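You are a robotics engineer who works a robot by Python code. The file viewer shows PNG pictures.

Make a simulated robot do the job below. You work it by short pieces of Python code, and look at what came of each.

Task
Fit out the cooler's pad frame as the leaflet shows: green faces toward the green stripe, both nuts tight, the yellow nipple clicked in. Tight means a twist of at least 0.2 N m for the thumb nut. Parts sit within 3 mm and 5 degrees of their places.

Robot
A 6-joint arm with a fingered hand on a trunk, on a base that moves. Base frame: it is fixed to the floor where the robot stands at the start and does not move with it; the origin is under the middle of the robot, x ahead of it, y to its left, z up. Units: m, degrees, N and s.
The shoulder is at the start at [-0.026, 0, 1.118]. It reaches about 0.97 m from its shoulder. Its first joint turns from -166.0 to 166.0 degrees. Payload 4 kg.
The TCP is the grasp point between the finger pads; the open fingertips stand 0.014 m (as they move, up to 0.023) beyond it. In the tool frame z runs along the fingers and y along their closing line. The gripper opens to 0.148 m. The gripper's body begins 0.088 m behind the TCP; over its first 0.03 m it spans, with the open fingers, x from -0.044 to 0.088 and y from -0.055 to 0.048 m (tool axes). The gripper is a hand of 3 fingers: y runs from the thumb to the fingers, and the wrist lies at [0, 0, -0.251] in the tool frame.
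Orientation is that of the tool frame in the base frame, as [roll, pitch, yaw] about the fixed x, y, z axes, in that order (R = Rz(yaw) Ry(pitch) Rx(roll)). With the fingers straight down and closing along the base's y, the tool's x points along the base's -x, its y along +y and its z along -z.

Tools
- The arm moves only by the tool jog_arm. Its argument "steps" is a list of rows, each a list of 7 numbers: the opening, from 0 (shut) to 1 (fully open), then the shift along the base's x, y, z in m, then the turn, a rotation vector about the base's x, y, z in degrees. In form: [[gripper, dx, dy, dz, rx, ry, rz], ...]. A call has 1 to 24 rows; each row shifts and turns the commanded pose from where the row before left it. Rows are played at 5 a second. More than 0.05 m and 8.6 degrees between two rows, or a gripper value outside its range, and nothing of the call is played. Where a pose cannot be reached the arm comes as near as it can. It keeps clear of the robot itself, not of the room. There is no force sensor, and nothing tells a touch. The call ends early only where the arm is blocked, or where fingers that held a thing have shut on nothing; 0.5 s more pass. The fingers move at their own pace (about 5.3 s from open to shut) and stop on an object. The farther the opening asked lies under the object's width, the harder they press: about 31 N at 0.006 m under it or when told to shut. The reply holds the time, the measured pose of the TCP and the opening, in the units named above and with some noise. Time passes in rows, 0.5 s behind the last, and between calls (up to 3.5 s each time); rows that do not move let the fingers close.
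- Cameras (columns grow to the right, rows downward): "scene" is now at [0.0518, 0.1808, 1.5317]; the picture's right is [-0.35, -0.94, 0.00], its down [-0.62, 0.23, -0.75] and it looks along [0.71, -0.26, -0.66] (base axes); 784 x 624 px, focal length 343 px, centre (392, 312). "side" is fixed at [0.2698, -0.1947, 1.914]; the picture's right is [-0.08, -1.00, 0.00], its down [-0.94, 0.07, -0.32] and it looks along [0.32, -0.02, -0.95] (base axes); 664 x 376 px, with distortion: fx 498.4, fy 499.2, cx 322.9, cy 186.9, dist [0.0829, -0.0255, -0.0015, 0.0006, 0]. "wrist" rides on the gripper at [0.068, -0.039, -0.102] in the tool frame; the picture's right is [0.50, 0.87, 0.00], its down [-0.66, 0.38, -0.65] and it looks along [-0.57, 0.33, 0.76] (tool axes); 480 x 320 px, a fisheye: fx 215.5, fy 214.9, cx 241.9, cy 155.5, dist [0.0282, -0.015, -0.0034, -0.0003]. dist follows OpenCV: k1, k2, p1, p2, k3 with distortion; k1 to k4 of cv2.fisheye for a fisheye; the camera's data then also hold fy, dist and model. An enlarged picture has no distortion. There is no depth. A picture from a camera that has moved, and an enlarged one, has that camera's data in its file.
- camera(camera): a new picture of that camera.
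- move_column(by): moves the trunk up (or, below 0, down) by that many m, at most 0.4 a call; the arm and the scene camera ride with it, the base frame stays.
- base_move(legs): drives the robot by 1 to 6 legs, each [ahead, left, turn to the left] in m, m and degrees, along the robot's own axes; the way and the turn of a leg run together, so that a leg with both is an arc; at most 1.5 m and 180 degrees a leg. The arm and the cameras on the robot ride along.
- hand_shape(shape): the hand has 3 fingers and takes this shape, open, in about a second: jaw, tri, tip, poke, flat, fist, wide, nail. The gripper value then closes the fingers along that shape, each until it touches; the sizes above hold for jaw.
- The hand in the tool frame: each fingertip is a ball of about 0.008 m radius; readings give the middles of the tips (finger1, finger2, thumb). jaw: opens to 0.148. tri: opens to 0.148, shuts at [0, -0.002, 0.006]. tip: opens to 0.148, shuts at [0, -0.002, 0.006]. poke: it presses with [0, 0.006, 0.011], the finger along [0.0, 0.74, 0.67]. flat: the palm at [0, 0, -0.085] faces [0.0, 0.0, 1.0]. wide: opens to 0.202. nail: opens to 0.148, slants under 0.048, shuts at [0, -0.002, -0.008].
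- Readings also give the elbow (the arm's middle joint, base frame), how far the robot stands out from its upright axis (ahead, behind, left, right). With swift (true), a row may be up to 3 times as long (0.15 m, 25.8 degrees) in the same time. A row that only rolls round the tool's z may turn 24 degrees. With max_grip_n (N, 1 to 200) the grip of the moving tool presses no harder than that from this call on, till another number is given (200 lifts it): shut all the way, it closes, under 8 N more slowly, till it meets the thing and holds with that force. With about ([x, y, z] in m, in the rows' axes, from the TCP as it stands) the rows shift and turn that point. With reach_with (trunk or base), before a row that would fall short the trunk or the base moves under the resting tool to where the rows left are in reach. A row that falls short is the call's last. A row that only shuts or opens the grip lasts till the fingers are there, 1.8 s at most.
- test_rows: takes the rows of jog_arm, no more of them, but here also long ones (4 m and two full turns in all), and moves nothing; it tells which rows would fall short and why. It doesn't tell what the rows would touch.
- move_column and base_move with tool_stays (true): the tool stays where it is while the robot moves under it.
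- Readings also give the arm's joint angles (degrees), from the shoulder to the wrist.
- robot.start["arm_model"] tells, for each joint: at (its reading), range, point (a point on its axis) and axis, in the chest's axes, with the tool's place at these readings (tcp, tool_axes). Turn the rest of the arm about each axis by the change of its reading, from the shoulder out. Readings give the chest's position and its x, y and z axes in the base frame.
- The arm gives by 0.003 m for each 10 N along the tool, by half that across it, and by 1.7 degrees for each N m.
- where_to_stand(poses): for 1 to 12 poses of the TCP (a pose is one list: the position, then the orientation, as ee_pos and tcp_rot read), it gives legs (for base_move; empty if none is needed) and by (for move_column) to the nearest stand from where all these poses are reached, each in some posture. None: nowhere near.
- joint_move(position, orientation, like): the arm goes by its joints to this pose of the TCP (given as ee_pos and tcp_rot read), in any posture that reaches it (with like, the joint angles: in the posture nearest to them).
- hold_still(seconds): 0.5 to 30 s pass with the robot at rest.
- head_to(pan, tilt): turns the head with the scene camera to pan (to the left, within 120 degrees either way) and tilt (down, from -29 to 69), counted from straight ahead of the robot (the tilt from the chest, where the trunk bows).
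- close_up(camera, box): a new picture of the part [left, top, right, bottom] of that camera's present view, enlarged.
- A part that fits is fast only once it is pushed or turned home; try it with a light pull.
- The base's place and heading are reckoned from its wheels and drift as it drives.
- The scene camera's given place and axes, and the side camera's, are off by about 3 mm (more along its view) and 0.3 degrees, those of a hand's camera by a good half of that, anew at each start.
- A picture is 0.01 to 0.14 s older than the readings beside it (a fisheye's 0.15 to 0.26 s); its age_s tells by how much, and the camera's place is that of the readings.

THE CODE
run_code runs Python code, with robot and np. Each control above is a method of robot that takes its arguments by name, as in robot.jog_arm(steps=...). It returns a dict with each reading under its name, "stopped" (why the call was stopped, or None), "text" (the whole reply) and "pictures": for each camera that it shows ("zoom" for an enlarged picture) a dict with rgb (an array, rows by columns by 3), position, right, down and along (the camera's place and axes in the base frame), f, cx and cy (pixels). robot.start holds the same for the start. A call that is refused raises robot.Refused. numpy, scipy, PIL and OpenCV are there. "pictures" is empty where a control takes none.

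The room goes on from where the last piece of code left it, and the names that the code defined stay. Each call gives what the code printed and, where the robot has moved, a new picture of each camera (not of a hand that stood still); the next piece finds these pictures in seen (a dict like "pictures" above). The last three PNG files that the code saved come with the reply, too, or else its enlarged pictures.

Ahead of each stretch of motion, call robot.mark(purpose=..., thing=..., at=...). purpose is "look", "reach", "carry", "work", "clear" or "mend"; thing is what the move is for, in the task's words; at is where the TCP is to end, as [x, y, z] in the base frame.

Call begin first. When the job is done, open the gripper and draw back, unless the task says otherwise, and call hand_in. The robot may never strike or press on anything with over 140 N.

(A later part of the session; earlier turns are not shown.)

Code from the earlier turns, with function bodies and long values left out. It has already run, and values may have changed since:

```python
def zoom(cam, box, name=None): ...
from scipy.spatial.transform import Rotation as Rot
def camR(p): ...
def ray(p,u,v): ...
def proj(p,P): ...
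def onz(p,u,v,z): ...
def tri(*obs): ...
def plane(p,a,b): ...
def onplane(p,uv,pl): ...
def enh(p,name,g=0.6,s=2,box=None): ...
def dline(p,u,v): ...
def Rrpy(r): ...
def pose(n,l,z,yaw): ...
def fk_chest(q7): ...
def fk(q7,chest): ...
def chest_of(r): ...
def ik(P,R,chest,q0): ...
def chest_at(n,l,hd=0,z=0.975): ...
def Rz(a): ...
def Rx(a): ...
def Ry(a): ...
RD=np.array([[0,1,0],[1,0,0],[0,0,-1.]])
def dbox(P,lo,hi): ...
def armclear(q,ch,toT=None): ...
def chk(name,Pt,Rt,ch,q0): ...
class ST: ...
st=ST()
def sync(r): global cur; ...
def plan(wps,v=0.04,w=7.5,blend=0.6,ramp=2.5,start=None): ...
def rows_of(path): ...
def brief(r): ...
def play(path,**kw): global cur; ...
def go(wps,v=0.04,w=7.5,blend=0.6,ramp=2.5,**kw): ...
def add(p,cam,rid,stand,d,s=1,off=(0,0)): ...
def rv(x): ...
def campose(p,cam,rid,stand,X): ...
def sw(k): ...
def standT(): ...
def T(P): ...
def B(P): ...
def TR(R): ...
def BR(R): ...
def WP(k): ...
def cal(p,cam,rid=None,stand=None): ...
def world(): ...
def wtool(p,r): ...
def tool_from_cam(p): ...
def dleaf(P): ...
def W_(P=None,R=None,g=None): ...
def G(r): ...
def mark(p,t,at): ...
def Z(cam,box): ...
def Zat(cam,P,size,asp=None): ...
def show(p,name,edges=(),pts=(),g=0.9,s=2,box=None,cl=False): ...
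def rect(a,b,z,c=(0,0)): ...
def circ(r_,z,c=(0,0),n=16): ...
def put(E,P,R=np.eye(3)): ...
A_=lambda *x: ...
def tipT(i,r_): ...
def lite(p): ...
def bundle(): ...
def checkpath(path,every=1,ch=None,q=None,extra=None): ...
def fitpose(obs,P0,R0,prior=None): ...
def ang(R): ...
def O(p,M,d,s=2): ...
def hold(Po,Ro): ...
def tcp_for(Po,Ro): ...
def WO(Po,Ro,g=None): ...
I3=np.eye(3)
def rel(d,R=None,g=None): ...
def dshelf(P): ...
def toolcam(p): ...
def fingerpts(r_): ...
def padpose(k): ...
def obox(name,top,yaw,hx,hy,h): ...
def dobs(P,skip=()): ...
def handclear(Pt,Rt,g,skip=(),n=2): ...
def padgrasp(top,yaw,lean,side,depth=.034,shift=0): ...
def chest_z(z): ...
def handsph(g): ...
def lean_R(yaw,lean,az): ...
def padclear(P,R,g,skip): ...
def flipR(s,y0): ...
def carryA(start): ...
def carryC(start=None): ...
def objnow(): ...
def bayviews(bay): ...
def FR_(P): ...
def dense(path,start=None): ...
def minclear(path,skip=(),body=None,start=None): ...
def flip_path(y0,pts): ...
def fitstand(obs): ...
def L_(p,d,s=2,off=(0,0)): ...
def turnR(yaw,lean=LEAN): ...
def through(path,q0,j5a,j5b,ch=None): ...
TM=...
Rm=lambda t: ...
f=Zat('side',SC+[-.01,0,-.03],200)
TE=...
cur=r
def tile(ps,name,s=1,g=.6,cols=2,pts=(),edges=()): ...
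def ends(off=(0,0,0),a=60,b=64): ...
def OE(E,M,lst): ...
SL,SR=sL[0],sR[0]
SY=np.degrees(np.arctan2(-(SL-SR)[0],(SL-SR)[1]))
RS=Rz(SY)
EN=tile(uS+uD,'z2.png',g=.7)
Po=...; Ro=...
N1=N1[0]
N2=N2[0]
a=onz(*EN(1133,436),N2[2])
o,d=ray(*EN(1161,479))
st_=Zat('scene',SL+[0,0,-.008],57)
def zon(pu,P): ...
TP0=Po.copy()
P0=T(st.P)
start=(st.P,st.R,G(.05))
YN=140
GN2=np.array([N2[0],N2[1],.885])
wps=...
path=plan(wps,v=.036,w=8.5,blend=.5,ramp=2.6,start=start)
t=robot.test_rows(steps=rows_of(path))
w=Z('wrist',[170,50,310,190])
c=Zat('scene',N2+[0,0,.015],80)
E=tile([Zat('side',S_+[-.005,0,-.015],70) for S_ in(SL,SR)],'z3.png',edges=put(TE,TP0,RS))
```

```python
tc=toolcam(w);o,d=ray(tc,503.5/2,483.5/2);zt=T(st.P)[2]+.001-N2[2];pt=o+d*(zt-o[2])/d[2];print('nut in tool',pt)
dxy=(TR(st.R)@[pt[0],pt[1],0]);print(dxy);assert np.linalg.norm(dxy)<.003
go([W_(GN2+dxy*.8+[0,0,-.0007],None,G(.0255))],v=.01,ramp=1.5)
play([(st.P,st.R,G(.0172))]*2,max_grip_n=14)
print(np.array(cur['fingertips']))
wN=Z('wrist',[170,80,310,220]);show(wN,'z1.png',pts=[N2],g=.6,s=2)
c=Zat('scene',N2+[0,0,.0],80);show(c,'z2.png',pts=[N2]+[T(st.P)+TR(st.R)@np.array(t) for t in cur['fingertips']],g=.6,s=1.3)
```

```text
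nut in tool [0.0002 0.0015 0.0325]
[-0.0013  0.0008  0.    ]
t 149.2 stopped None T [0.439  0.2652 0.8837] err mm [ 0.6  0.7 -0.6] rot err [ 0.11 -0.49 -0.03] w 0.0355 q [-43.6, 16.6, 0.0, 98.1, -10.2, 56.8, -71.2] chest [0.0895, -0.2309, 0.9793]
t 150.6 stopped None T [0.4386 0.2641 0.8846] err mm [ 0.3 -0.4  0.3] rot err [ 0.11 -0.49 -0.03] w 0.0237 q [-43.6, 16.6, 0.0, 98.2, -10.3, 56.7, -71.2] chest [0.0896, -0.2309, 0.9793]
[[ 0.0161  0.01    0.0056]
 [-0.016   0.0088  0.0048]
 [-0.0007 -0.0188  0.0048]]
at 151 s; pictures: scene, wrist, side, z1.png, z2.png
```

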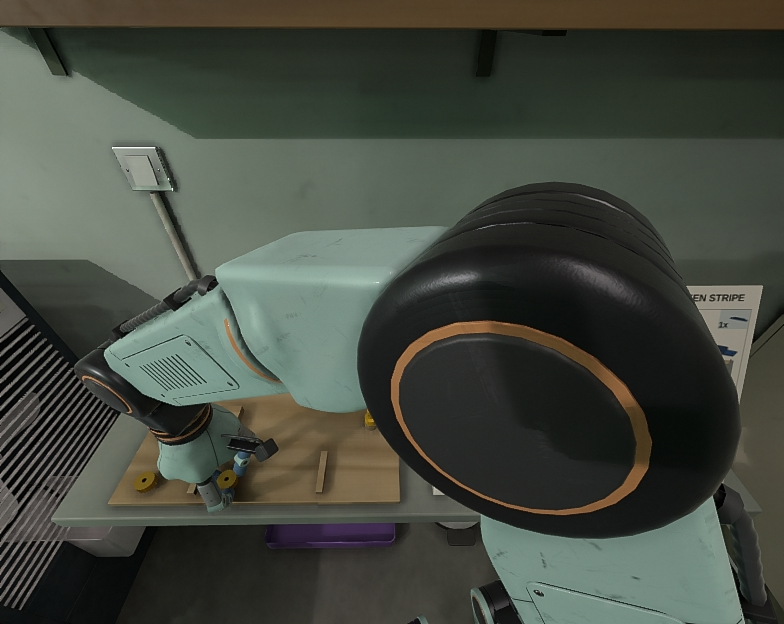

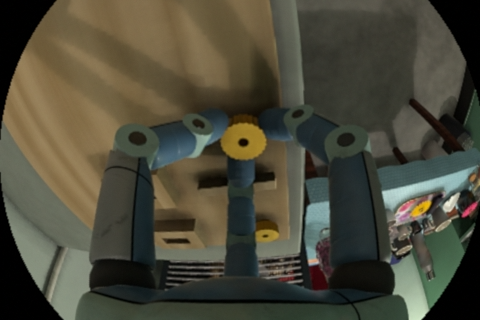

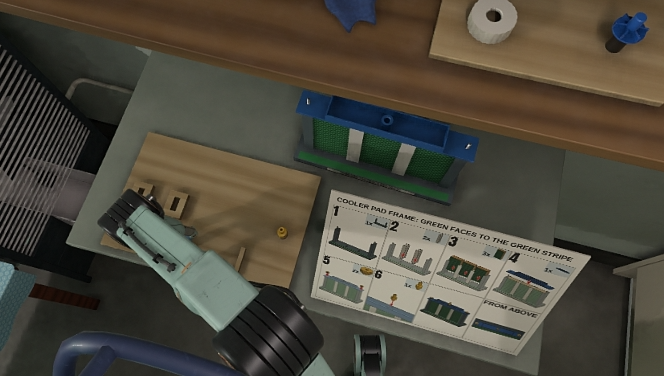

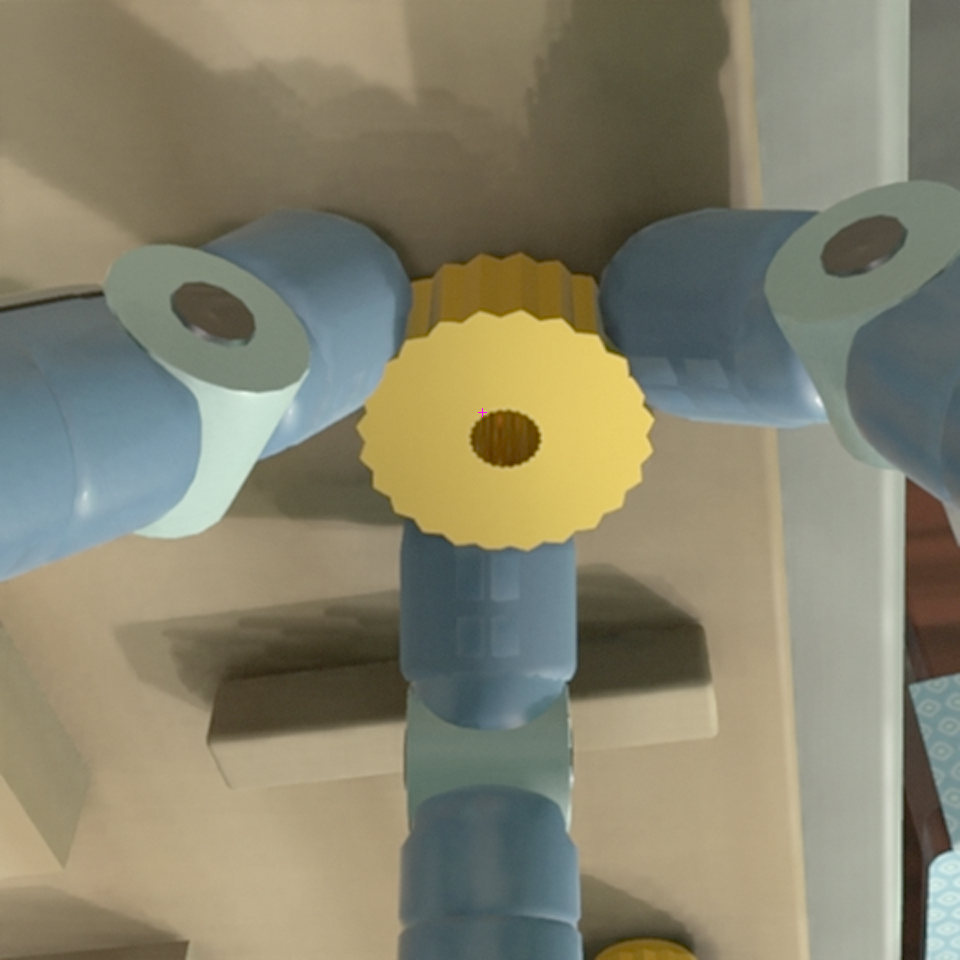

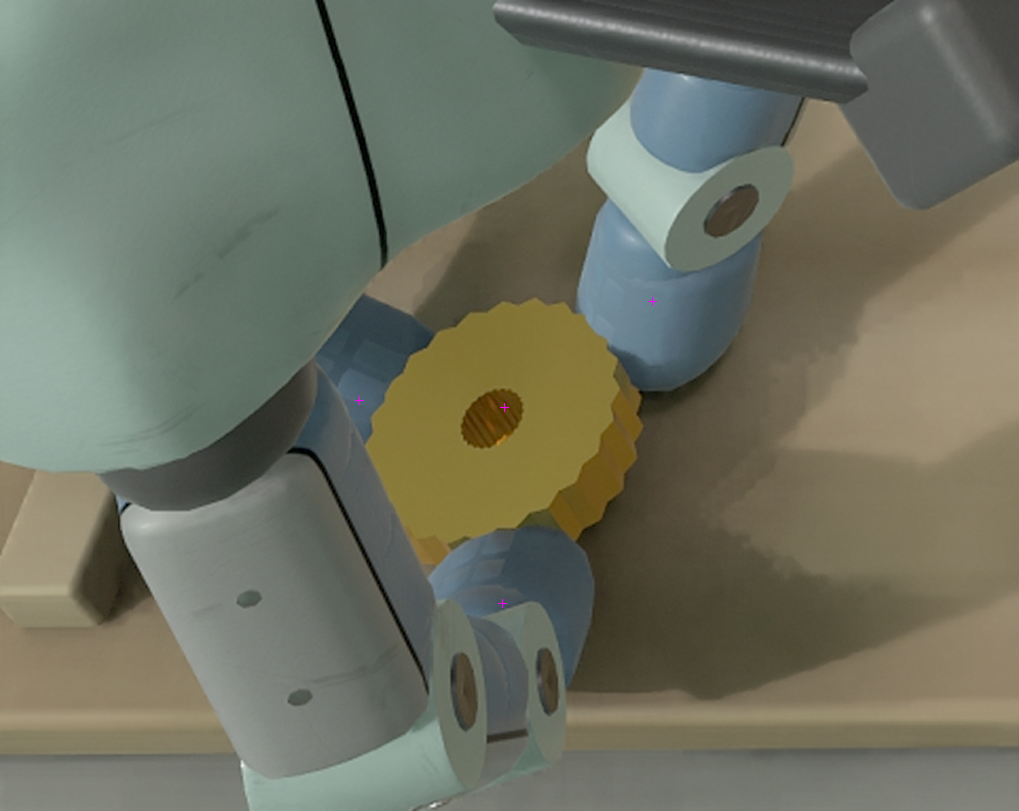

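```python
hold(np.array([T(st.P)[0],T(st.P)[1],.870]),I3)
NUTPTS=np.array([(r_*np.cos(a),r_*np.sin(a),z) for r_,z in[(0,0),(.004,0),(.008,0),(.0133,.003),(.0133,.0135)] for a in np.linspace(0,2*np.pi,16,endpoint=False)])
P0=T(st.P);YL=183
wps=[W_(P0+[0,0,.04],Rz(YN+2)@RD),W_([.665,.125,1.072],Rz(YL-8)@RD),W_([.725,.088,1.08],Rz(YL-2)@RD),W_([SL[0],SL[1],1.079],Rz(YL)@RD)]
path=plan(wps,v=.03,w=8,blend=.7,ramp=4);print(len(path))
m=minclear(path,skip=('tray','table'),body=NUTPTS);checkpath(path[-9:],every=2)
t=robot.test_rows(steps=rows_of(path));print(t['text'][:40]);assert 'every row' in t['text'] and m>.002
mark('carry','thumb nut',[SL[0],SL[1],1.075])
play(path)
def nutviews(S_,name='z1.png'):
    P=np.array([S_[0],S_[1],T(st.P)[2]-.008])
    return tile([Zat('scene',P,57),Zat('side',P,60),Z('wrist',[200,100,285,185])],name,cols=2,g=.7)
E=nutviews(SL);print(cur["joints allow a turn about the tool's z of"],cur['fingertips'])
```

```text
19
min clear [((0.0035, 18), 'held-studL'), ((0.0052, 17), 'studL'), ((0.0084, 0), 'bar1'), ((0.0167, 18), 'trW')]
0 [0.613 0.157 1.038] [ -21.   13.   73.   -4.   82. -126.] ok [0.044, 0.055, 0.167] hand 0.089 
2 [0.659 0.129 1.066] [ -15.   17.   62.   -3.   89. -139.] ok [0.02, 0.012, 0.163] hand 0.099 
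4 [0.709 0.098 1.078] [  -9.   23.   49.   -2.   96. -151.] ok [0.01, 0.006, 0.147] hand 0.087 
6 [0.748 0.075 1.079] [  -5.   31.   36.   -1.  102. -158.] ok [0.008, 0.011, 0.121] hand 0.086 
8 [0.761 0.067 1.079] [  -3.   34.   29.   -1.  105. -160.] ok [0.008, 0.015, 0.105] hand 0.086 
every row is in reach
fingertips at the 
t 154.7 stopped None T [0.7611 0.0673 1.0803] err mm [0.4 0.1 1.3] rot err [ 0.22 -0.29 -0.13] w 0.0237 q [-3.2, 34.3, 0.0, 29.0, -0.6, 104.5, -159.8] chest [0.0896, -0.2309, 0.9792]
[330.0, -10.0] [[0.0176, 0.0102, 0.0047], [-0.016, 0.0088, 0.0048], [-0.0007, -0.0188, 0.0048]]
at 155 s; pictures: scene, wrist, side, z1.png
```

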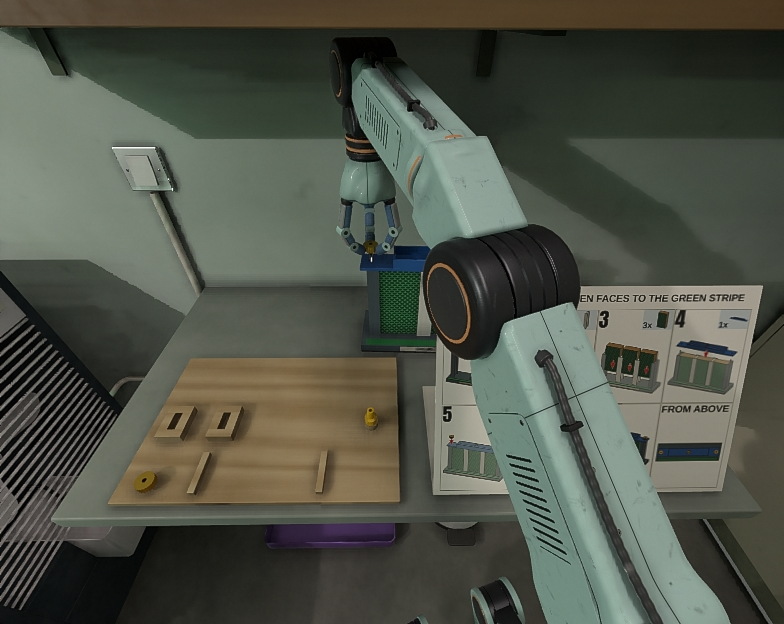

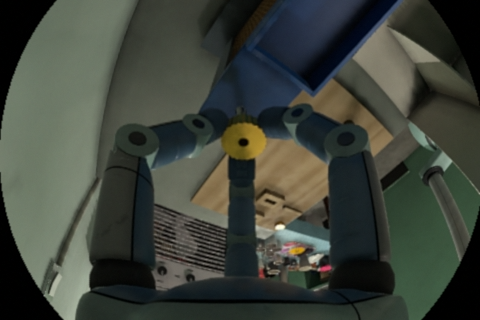

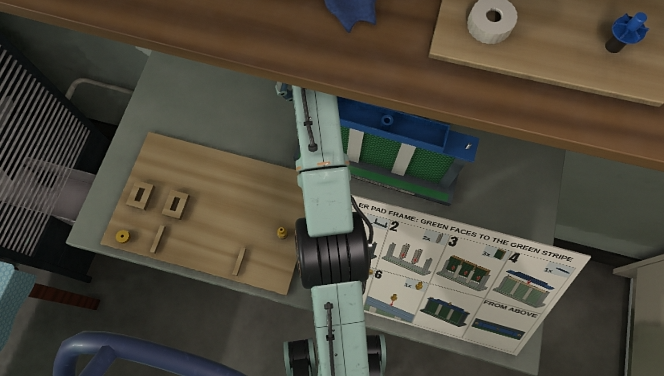

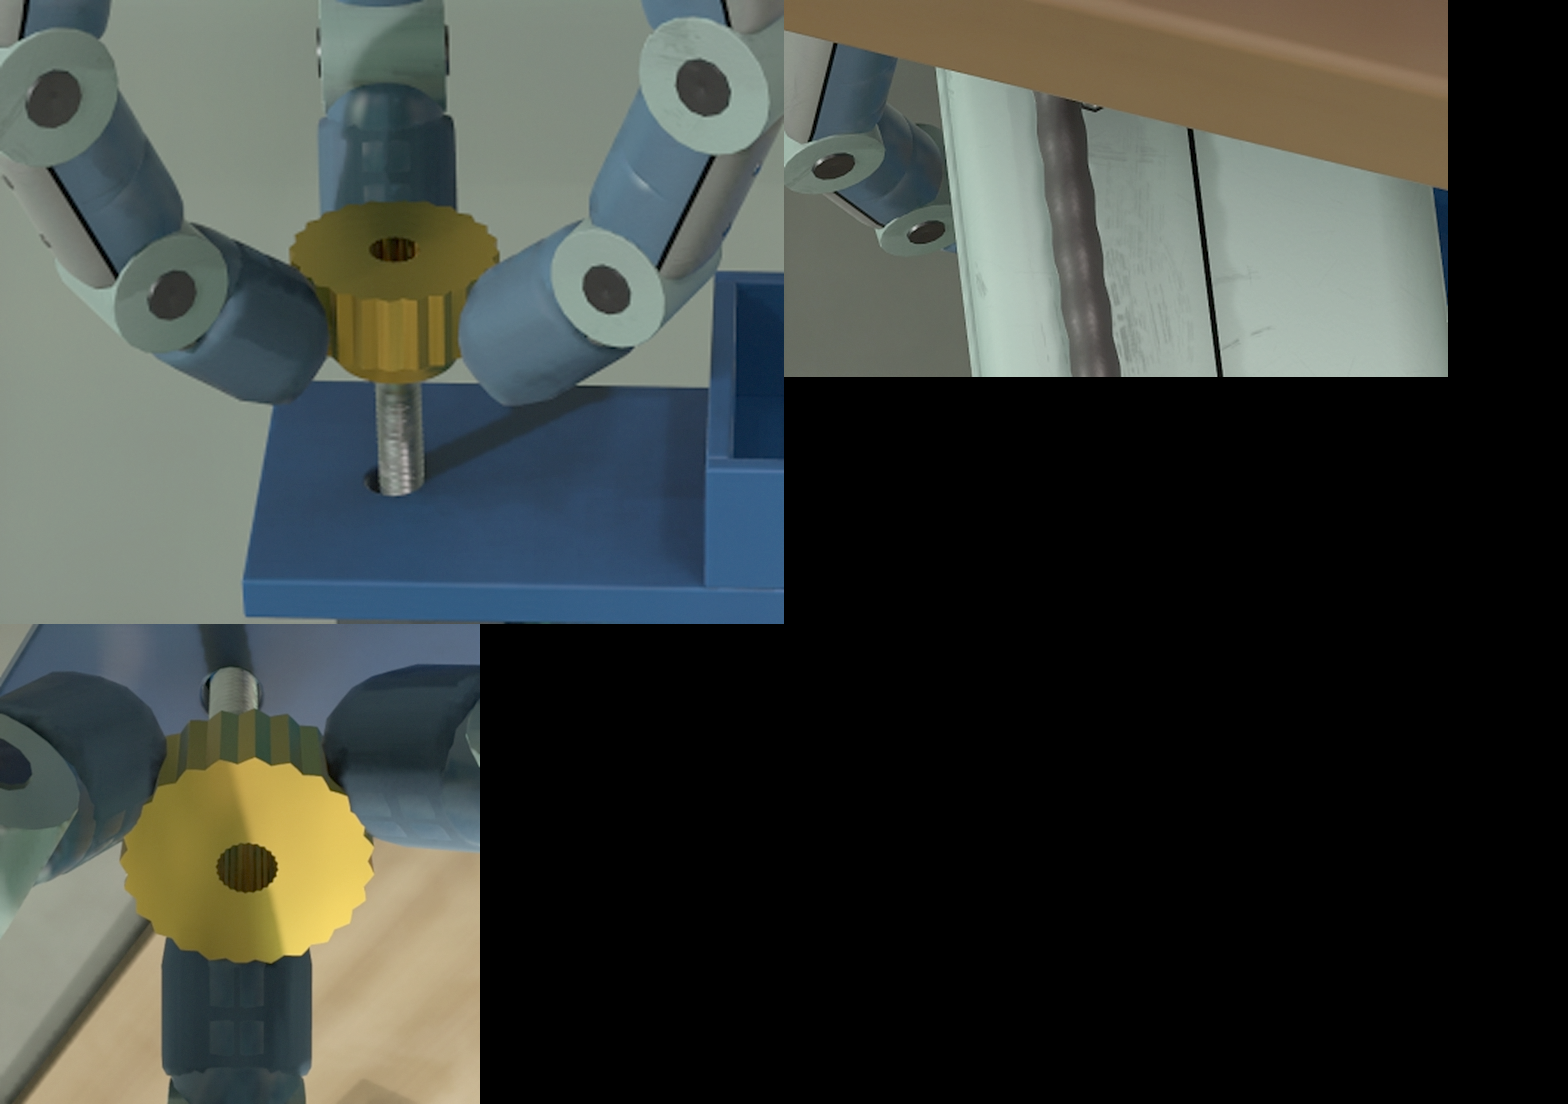

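```python
def tpt(pu,zt):
    o,d=ray(toolcam(pu[0]),pu[1],pu[2]);return o+d*(zt-o[2])/d[2]
for dz in(0,.001):
    zT=T(st.P)[2]+dz
    a=tpt(E(247,867.5),.0008+dz);b=tpt(E(234.5,690),zT-1.0454);print(a,b,TR(st.R)@(b-a))
for z in(1.0772,1.0782,1.0792): print(z,(onz(*E(394.5,249),z)-SL)*1000)
print((onz(*E(402,483),1.0454)-SL)*1000)
# nut diameter as seen by the hand camera for assumed heights
for zt in(-.001,0,.001,.002): print(zt,np.linalg.norm(tpt(E(120,858),zt)-tpt(E(374.5,866),zt)))
```

```text
[0.0001 0.0017 0.0008] [ 0.0022 -0.0011  0.0336] [ 0.0029 -0.0019 -0.0328]
[-0.0006  0.0021  0.0018] [ 0.0017 -0.0008  0.0346] [ 0.003  -0.0021 -0.0328]
1.0772 [ 4.515  -0.1493 15.7417]
1.0782 [ 2.7523 -0.2705 16.7417]
1.0792 [ 0.9896 -0.3917 17.7417]
[ -1.3209  -0.2222 -16.0583]
-0.001 0.026750110554332424
0 0.02702072461020408
0.001 0.027291338666075762
0.002 0.02756195272194742
at 155 s; pictures: none, as the robot has not moved
```

```python
go([rel([.0014,.0003,-.003]),rel([.0014,.0003,-.0092])],v=.003,ramp=1,blend=.2)
def nutviews(S_,name='z1.png',side=False):
    P=np.array([S_[0],S_[1],1.062])
    return tile([Zat('side',P,60) if side else Zat('scene',P,57),Z('wrist',[200,100,285,185])],name,cols=2,g=.7)
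E=nutviews(SL);print(T(st.P),cur['fingertips'])
```

```text
t 155.7 stopped None T [0.7617 0.0667 1.0713] err mm [-0.4 -0.9  1.5] rot err [ 0.12 -0.29 -0.23] w 0.0234 q [-3.1, 32.8, 0.0, 33.4, -0.6, 101.6, -159.9] chest [0.0896, -0.2309, 0.9793]
[0.7621 0.0675 1.0698] [[0.0166, 0.009, 0.0053], [-0.0144, 0.0091, 0.0045], [-0.0007, -0.0188, 0.0048]]
at 156 s; pictures: scene, wrist, side, z1.png
```

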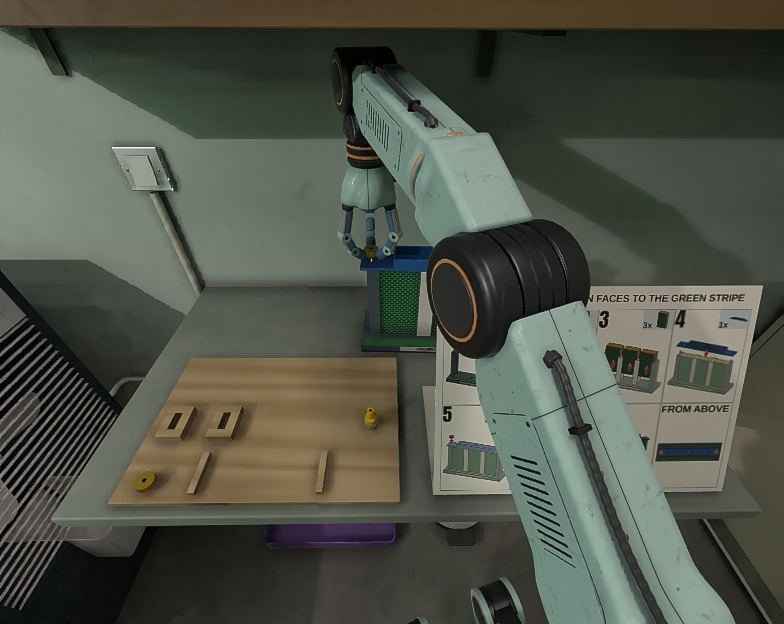

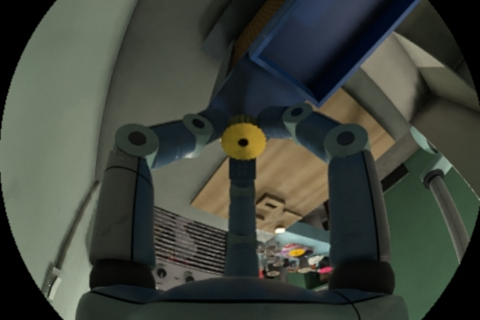

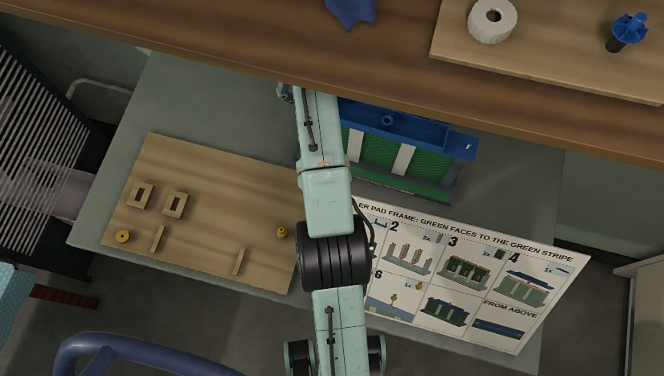

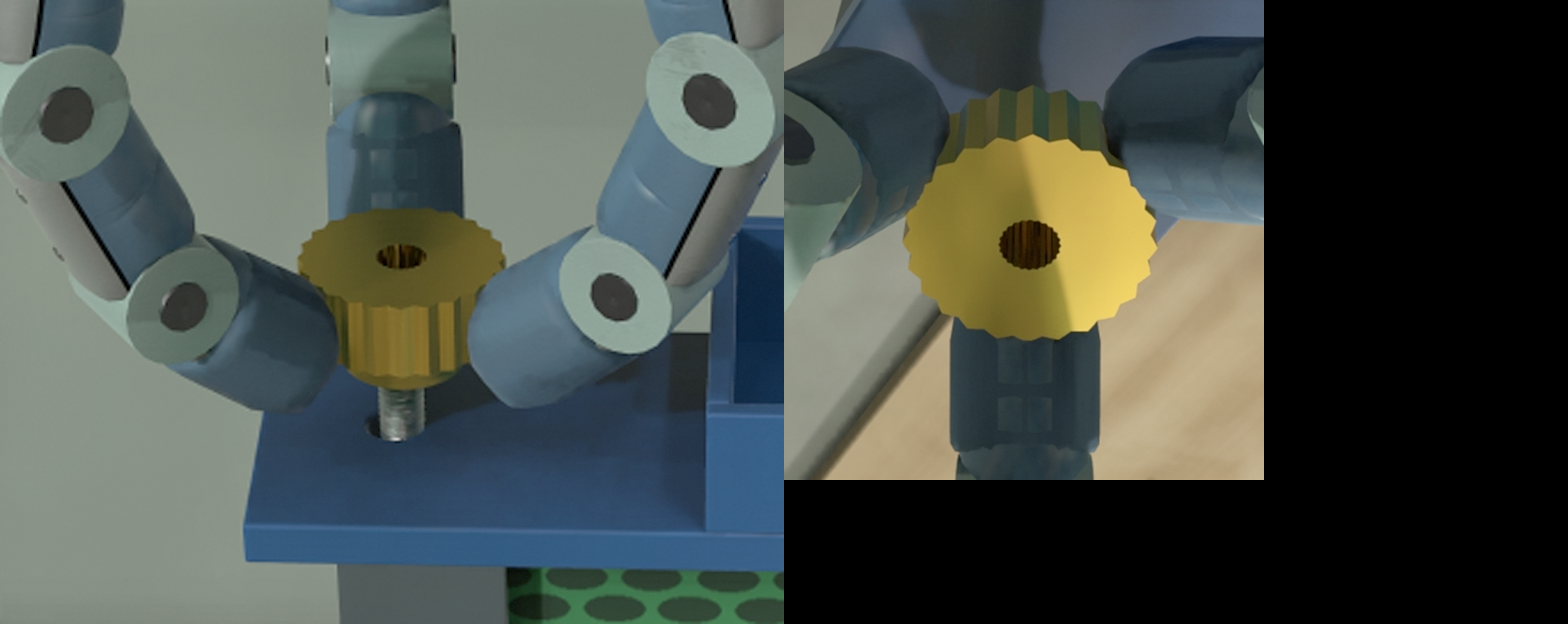

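```python
print('nut top',zon(E(401.5,256),SL))
mark('work','thumb nut',[SL[0],SL[1],1.058])
go([rel([0,.0003,-.003])],v=.002,ramp=.5)
E=nutviews(SL);print(T(st.P),cur['fingertips'])
```

```text
nut top 1.0706442604198962
t 156.4 stopped None T [0.761  0.0676 1.0667] err mm [-1.1 -0.2 -0.1] rot err [ 0.12 -0.29 -0.23] w 0.0238 q [-3.1, 32.3, 0.0, 35.1, -0.6, 100.4, -159.8] chest [0.0896, -0.2308, 0.9793]
[0.7621 0.0678 1.0668] [[0.0166, 0.009, 0.0053], [-0.0144, 0.0091, 0.0045], [-0.0007, -0.0188, 0.0048]]
at 156 s; pictures: scene, wrist, side, z1.png
```

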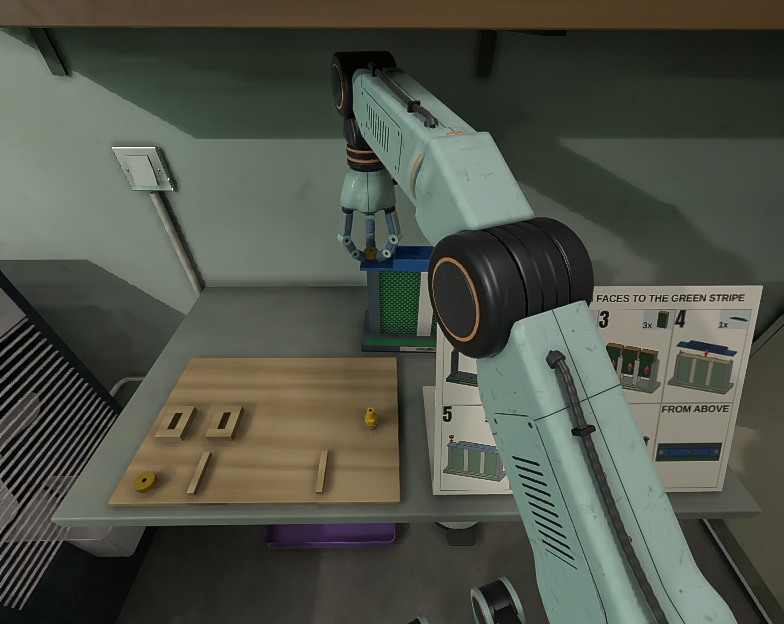

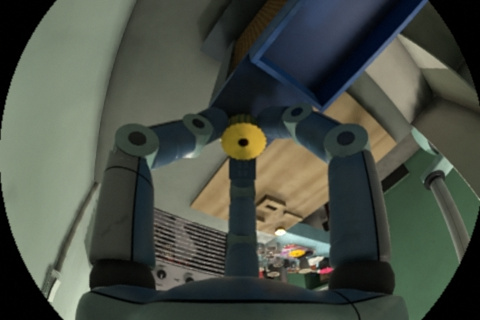

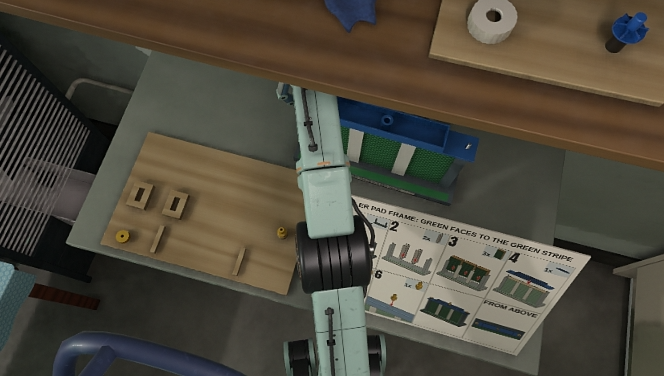

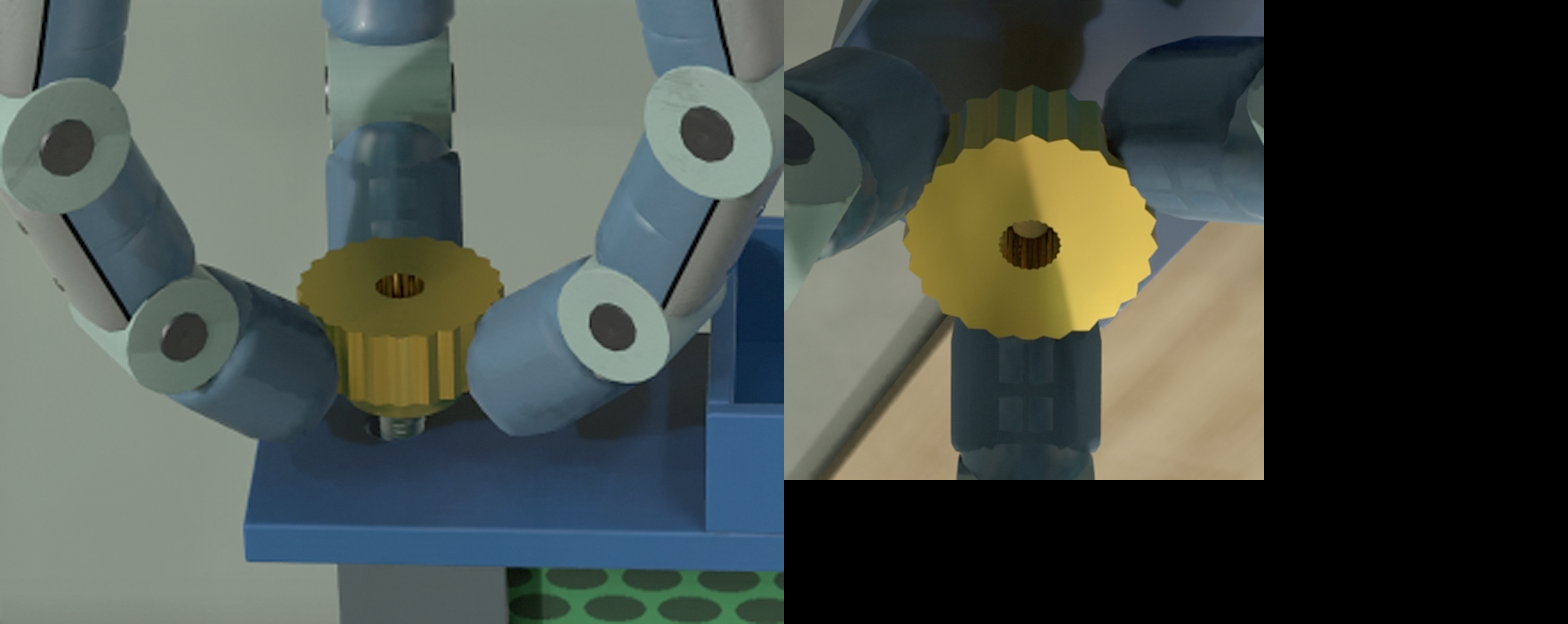

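```python
print('nut top',zon(E(400,285),SL))
go([rel([0,0,-.006])],v=.003,ramp=1)
E=nutviews(SL);print(T(st.P),cur['fingertips'])
```

```text
nut top 1.0663495019769524
t 157.3 stopped None T [0.7611 0.0679 1.0641] err mm [-1.   0.1  3.3] rot err [ 0.22 -0.39 -0.03] w 0.0241 q [-3.2, 31.8, 0.0, 36.5, -0.7, 99.3, -159.8] chest [0.0892, -0.2309, 0.9793]
[0.7621 0.0678 1.0608] [[0.0163, 0.0092, 0.0051], [-0.0157, 0.0092, 0.0048], [-0.0007, -0.0188, 0.0048]]
at 157 s; pictures: scene, wrist, side, z1.png
```

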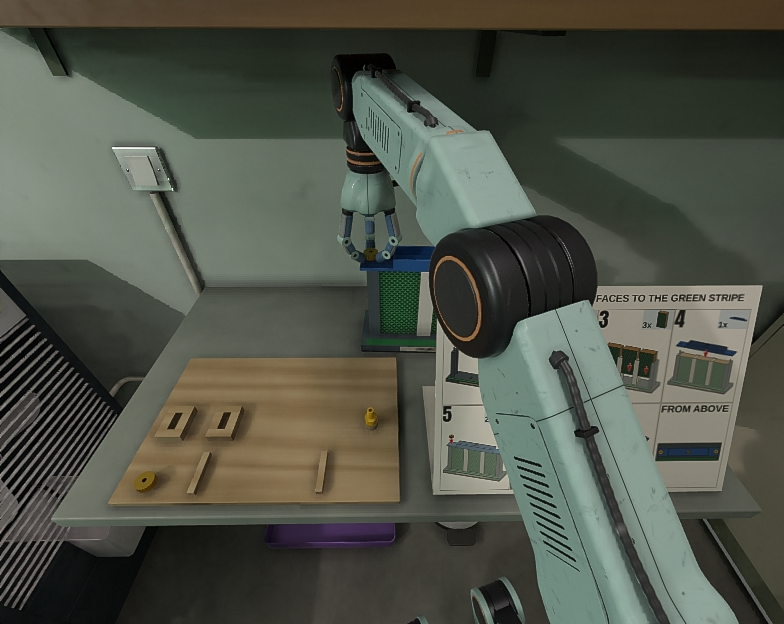

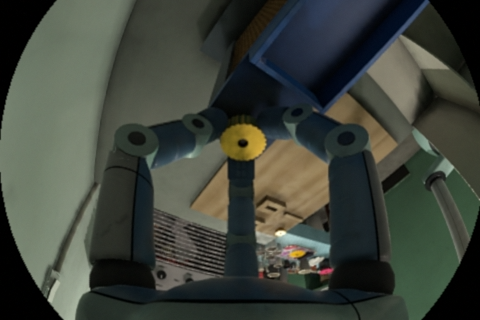

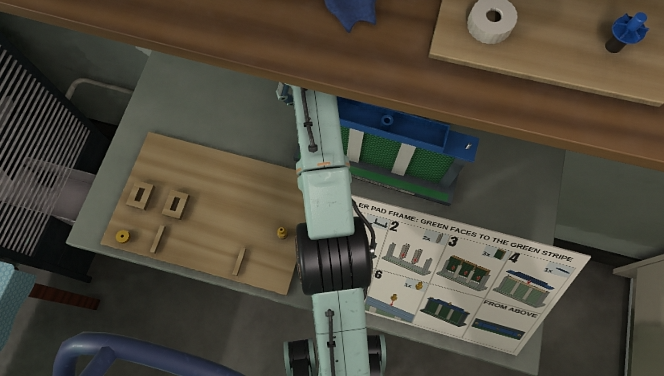

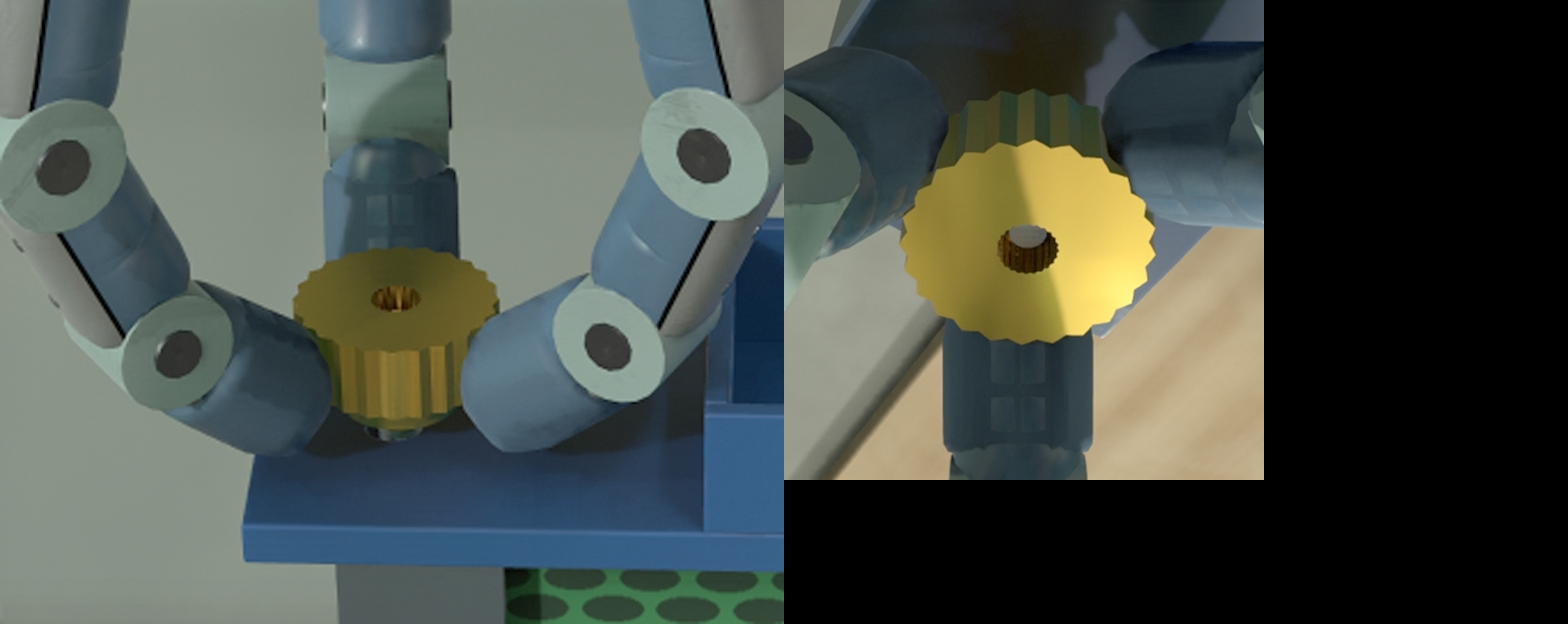

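```python
print('nut top',zon(E(396,298),SL))
def spin(deg,d=(0,0,0),g=None,wmax=23.5,first=8.0,d0=(0,0,0),**kw):
    """roll about the vertical by deg (negative = clockwise from above), soft start and stop"""
    A=abs(deg);n=int(np.ceil((A-2*first)/wmax));inc=np.r_[first,np.full(n,(A-2*first)/n),first] if n>0 else np.full(2,A/2)
    c=np.cumsum(inc);P0,R0=T(st.P),TR(st.R);g=st.g if g is None else g
    path=[(B(P0+np.array(d0)+np.array(d)*a/A),BR(Rz(np.sign(deg)*a)@R0),g) for a in c]
    return play(path,**kw)
spin(-325,d0=(-.0009,-.0004,.001))
E=nutviews(SL);print(T(st.P),cur['fingertips'])
```

```text
nut top 1.0644061262490545
t 160.9 stopped None T [0.7601 0.0666 1.063 ] err mm [-1.1 -0.8  1.2] rot err [ 0.62 -0.15 -0.13] w 0.0243 q [-3.0, 31.9, 0.0, 36.4, -0.2, 99.6, 165.2] chest [0.0895, -0.2311, 0.9793]
[0.7612 0.0674 1.0618] [[0.0163, 0.0092, 0.0051], [-0.0157, 0.0092, 0.0048], [-0.0007, -0.0188, 0.0048]]
at 161 s; pictures: scene, wrist, side, z1.png
```

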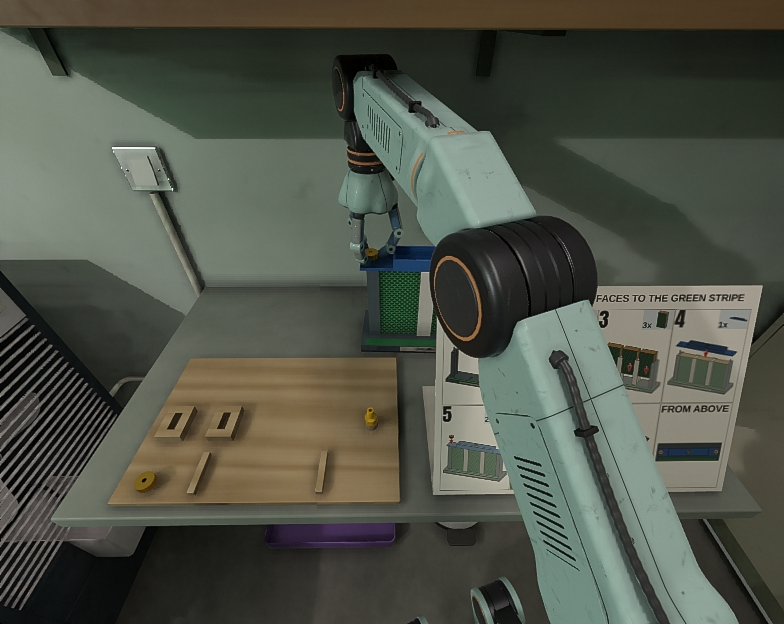

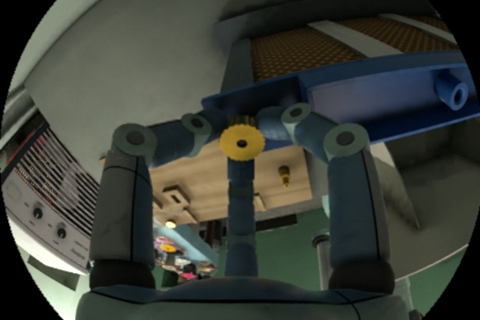

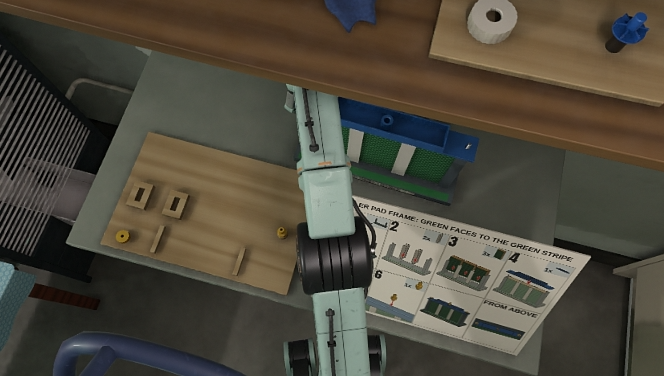

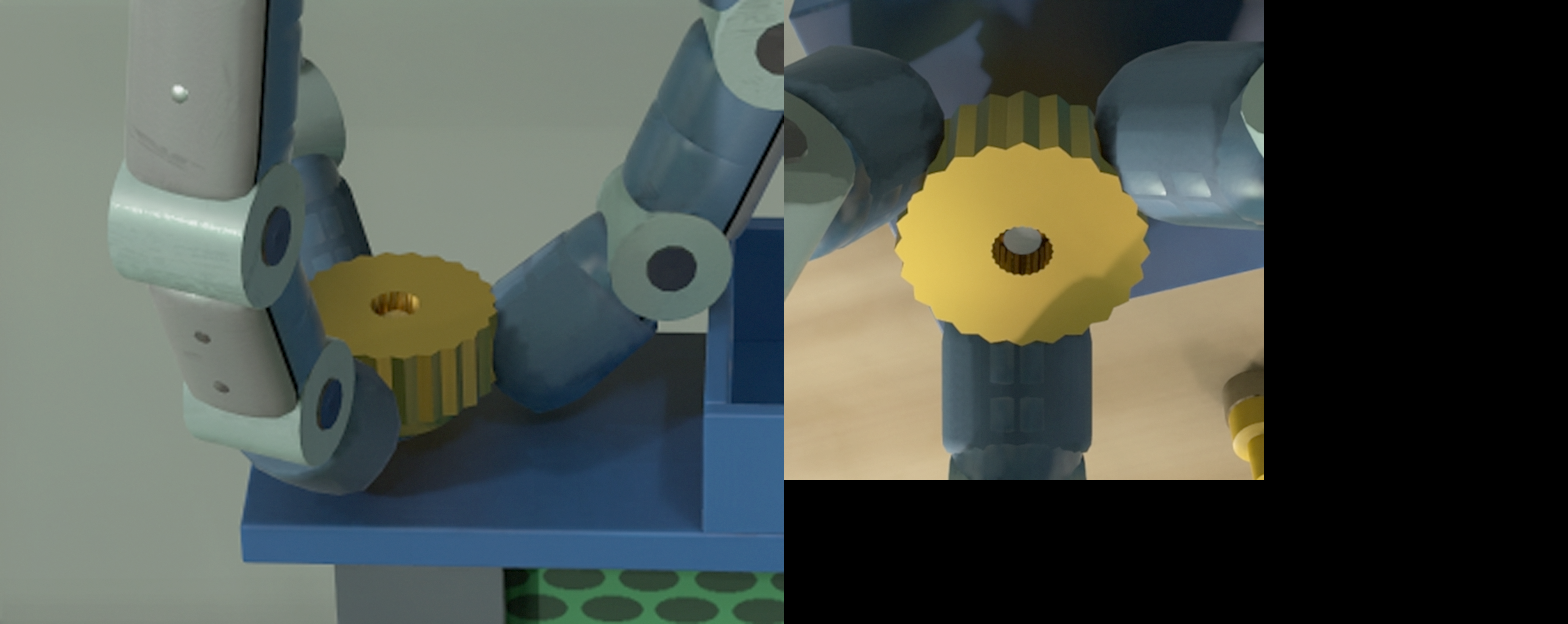

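```python
print('nut top',zon(E(395,303.5),SL))
for zt,r_ in[(1.063,.0186),(1.061,.0186),(1.063,.0235),(1.066,.0235),(1.068,.0235)]:
    m=min((float((dobs(handsph(G(r_))[0]@(Rz(y)@RD).T+[SL[0],SL[1],zt],())['trW']-handsph(G(r_))[1]).min()),y) for y in range(0,120,3));print(zt,r_,m)
C,Rr,tag=handsph(G(.0186));print([(t,c.round(4),r_) for t,c,r_ in zip(tag,C,Rr) if t.startswith('f2')])
c=Zat('scene',np.array([SL[0],SL[1]-.015,1.07]),70);Pa=np.array([SL[0],SL[1],1.063]);show(c,'z1.png',pts=C@TR(st.R).T+Pa,g=.6,s=2)
```

```text
nut top 1.0635706696677598
1.063 0.0186 (0.001811206049257644, 87)
1.061 0.0186 (0.00010888481517418343, 87)
1.063 0.0235 (-0.0003801788305278749, 87)
1.066 0.0235 (0.0016369999345781198, 87)
1.068 0.0235 (0.0032284681262378864, 87)
[('f20', array([ 0.    , -0.0186,  0.006 ]), np.float64(0.008)), ('f20', array([ 0.    , -0.0216,  0.0034]), np.float64(0.008)), ('f20', array([ 0.    , -0.0245,  0.0008]), np.float64(0.008)), ('f20', array([ 0.    , -0.0275, -0.0017]), np.float64(0.008)), ('f20', array([ 0.    , -0.0304, -0.0043]), np.float64(0.008)), ('f20', array([ 0.    , -0.0334, -0.0069]), np.float64(0.008)), ('f20', array([ 0.    , -0.0363, -0.0095]), np.float64(0.008)), ('f21', array([ 0.    , -0.0363, -0.0095]), np.float64(0.0085)), ('f21', array([ 0.    , -0.0385, -0.0148]), np.float64(0.0085)), ('f21', array([ 0.    , -0.0407, -0.0201]), np.float64(0.0085)), ('f21', array([ 0.    , -0.0429, -0.0254]), np.float64(0.0085)), ('f21', array([ 0.    , -0.0451, -0.0307]), np.float64(0.0085)), ('f21', array([ 0.    , -0.0473, -0.0361]), np.float64(0.0085)), ('f21', array([ 0.    , -0.0495, -0.0414]), np.float64(0.0085)), ('f22', array([ 0.    , -0.0495, -0.0414]), np.float64(0.0098)), ('f22', array([ 0.    , -0.0474, -0.0493]), np.float64(0.0098)), ('f22',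 array([ 0.    , -0.0453, -0.0572]), np.float64(0.0098)), ('f22', array([ 0.    , -0.0432, -0.0652]), np.float64(0.0098)), ('f22', array([ 0.    , -0.0412, -0.0731]), np.float64(0.0098)), ('f22', array([ 0.    , -0.0391, -0.0811]), np.float64(0.0098)), ('f22', array([ 0.   , -0.037, -0.089]), np.float64(0.0098))]
at 161 s; pictures: z1.png
```

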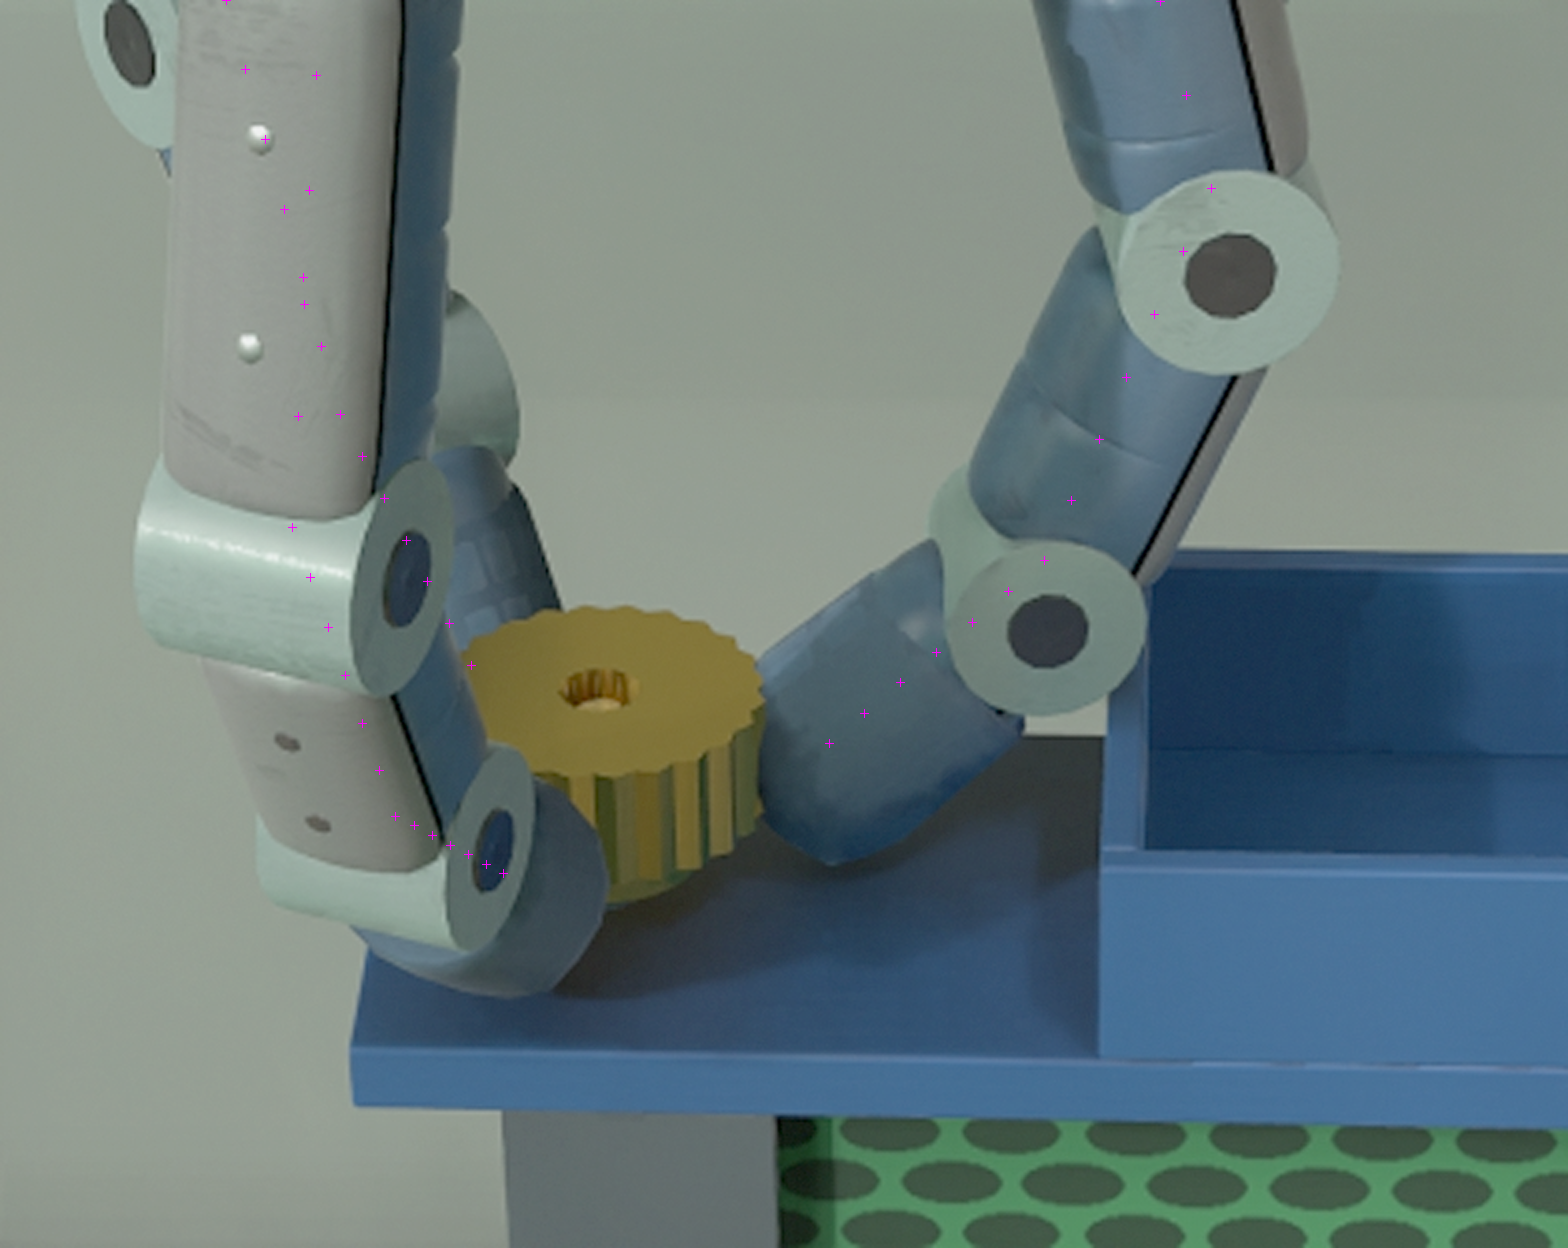

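```python
def incs(A,wmax=23.5,first=8.0):
    n=int(np.ceil((A-2*first)/wmax));return np.r_[first,np.full(n,(A-2*first)/n),first] if n>0 else np.full(2,A/2)
def rewind(deg,xy,zg,zup=1.0665,ro=.0225,rc=.0172,**kw):
    P0,R0=T(st.P),TR(st.R);up=np.array([xy[0],xy[1],zup]);dn=np.array([xy[0],xy[1],zg])
    path=[(B(P0+(up-P0)*.25),st.R,G(ro)),(B(P0+(up-P0)*.6),st.R,G(ro))]
    c=np.cumsum(incs(deg))
    for i,a in enumerate(c): path.append((B(up if i<len(c)-1 else dn),BR(Rz(a)@R0),G(ro)))
    path.append((path[-1][0],path[-1][1],G(rc)))
    return play(path,**kw)
XL=(.7612,.0674)
rewind(330,XL,1.0635);print(cur['fingertips'])
E0=nutviews(SL,'z0.png')
spin(-333,d=(0,0,-.0009))
E=nutviews(SL);print(T(st.P),cur['fingertips'])
```

```text
t 165.3 stopped None T [0.7598 0.0664 1.0634] err mm [-1.4 -1.  -0.1] rot err [ 0.2   0.03 -0.03] w 0.0257 q [-3.1, 32.0, 0.0, 36.1, -0.6, 99.9, -165.1] chest [0.0896, -0.2308, 0.9792]
[[0.0163, 0.0092, 0.0051], [-0.0157, 0.0092, 0.0048], [-0.0004, -0.0189, 0.0047]]
t 169.0 stopped None T [0.762  0.067  1.0621] err mm [ 0.8 -0.4 -0.5] rot err [ 0.25 -0.19  0.07] w 0.0266 q [-3.1, 31.8, 0.0, 36.7, -0.5, 99.4, 168.0] chest [0.0893, -0.2308, 0.9792]
[0.7612 0.0674 1.0626] [[0.0159, 0.0089, 0.0043], [-0.0157, 0.0092, 0.0048], [-0.0004, -0.0189, 0.0047]]
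at 169 s; pictures: scene, wrist, side, z0.png, z1.png
```

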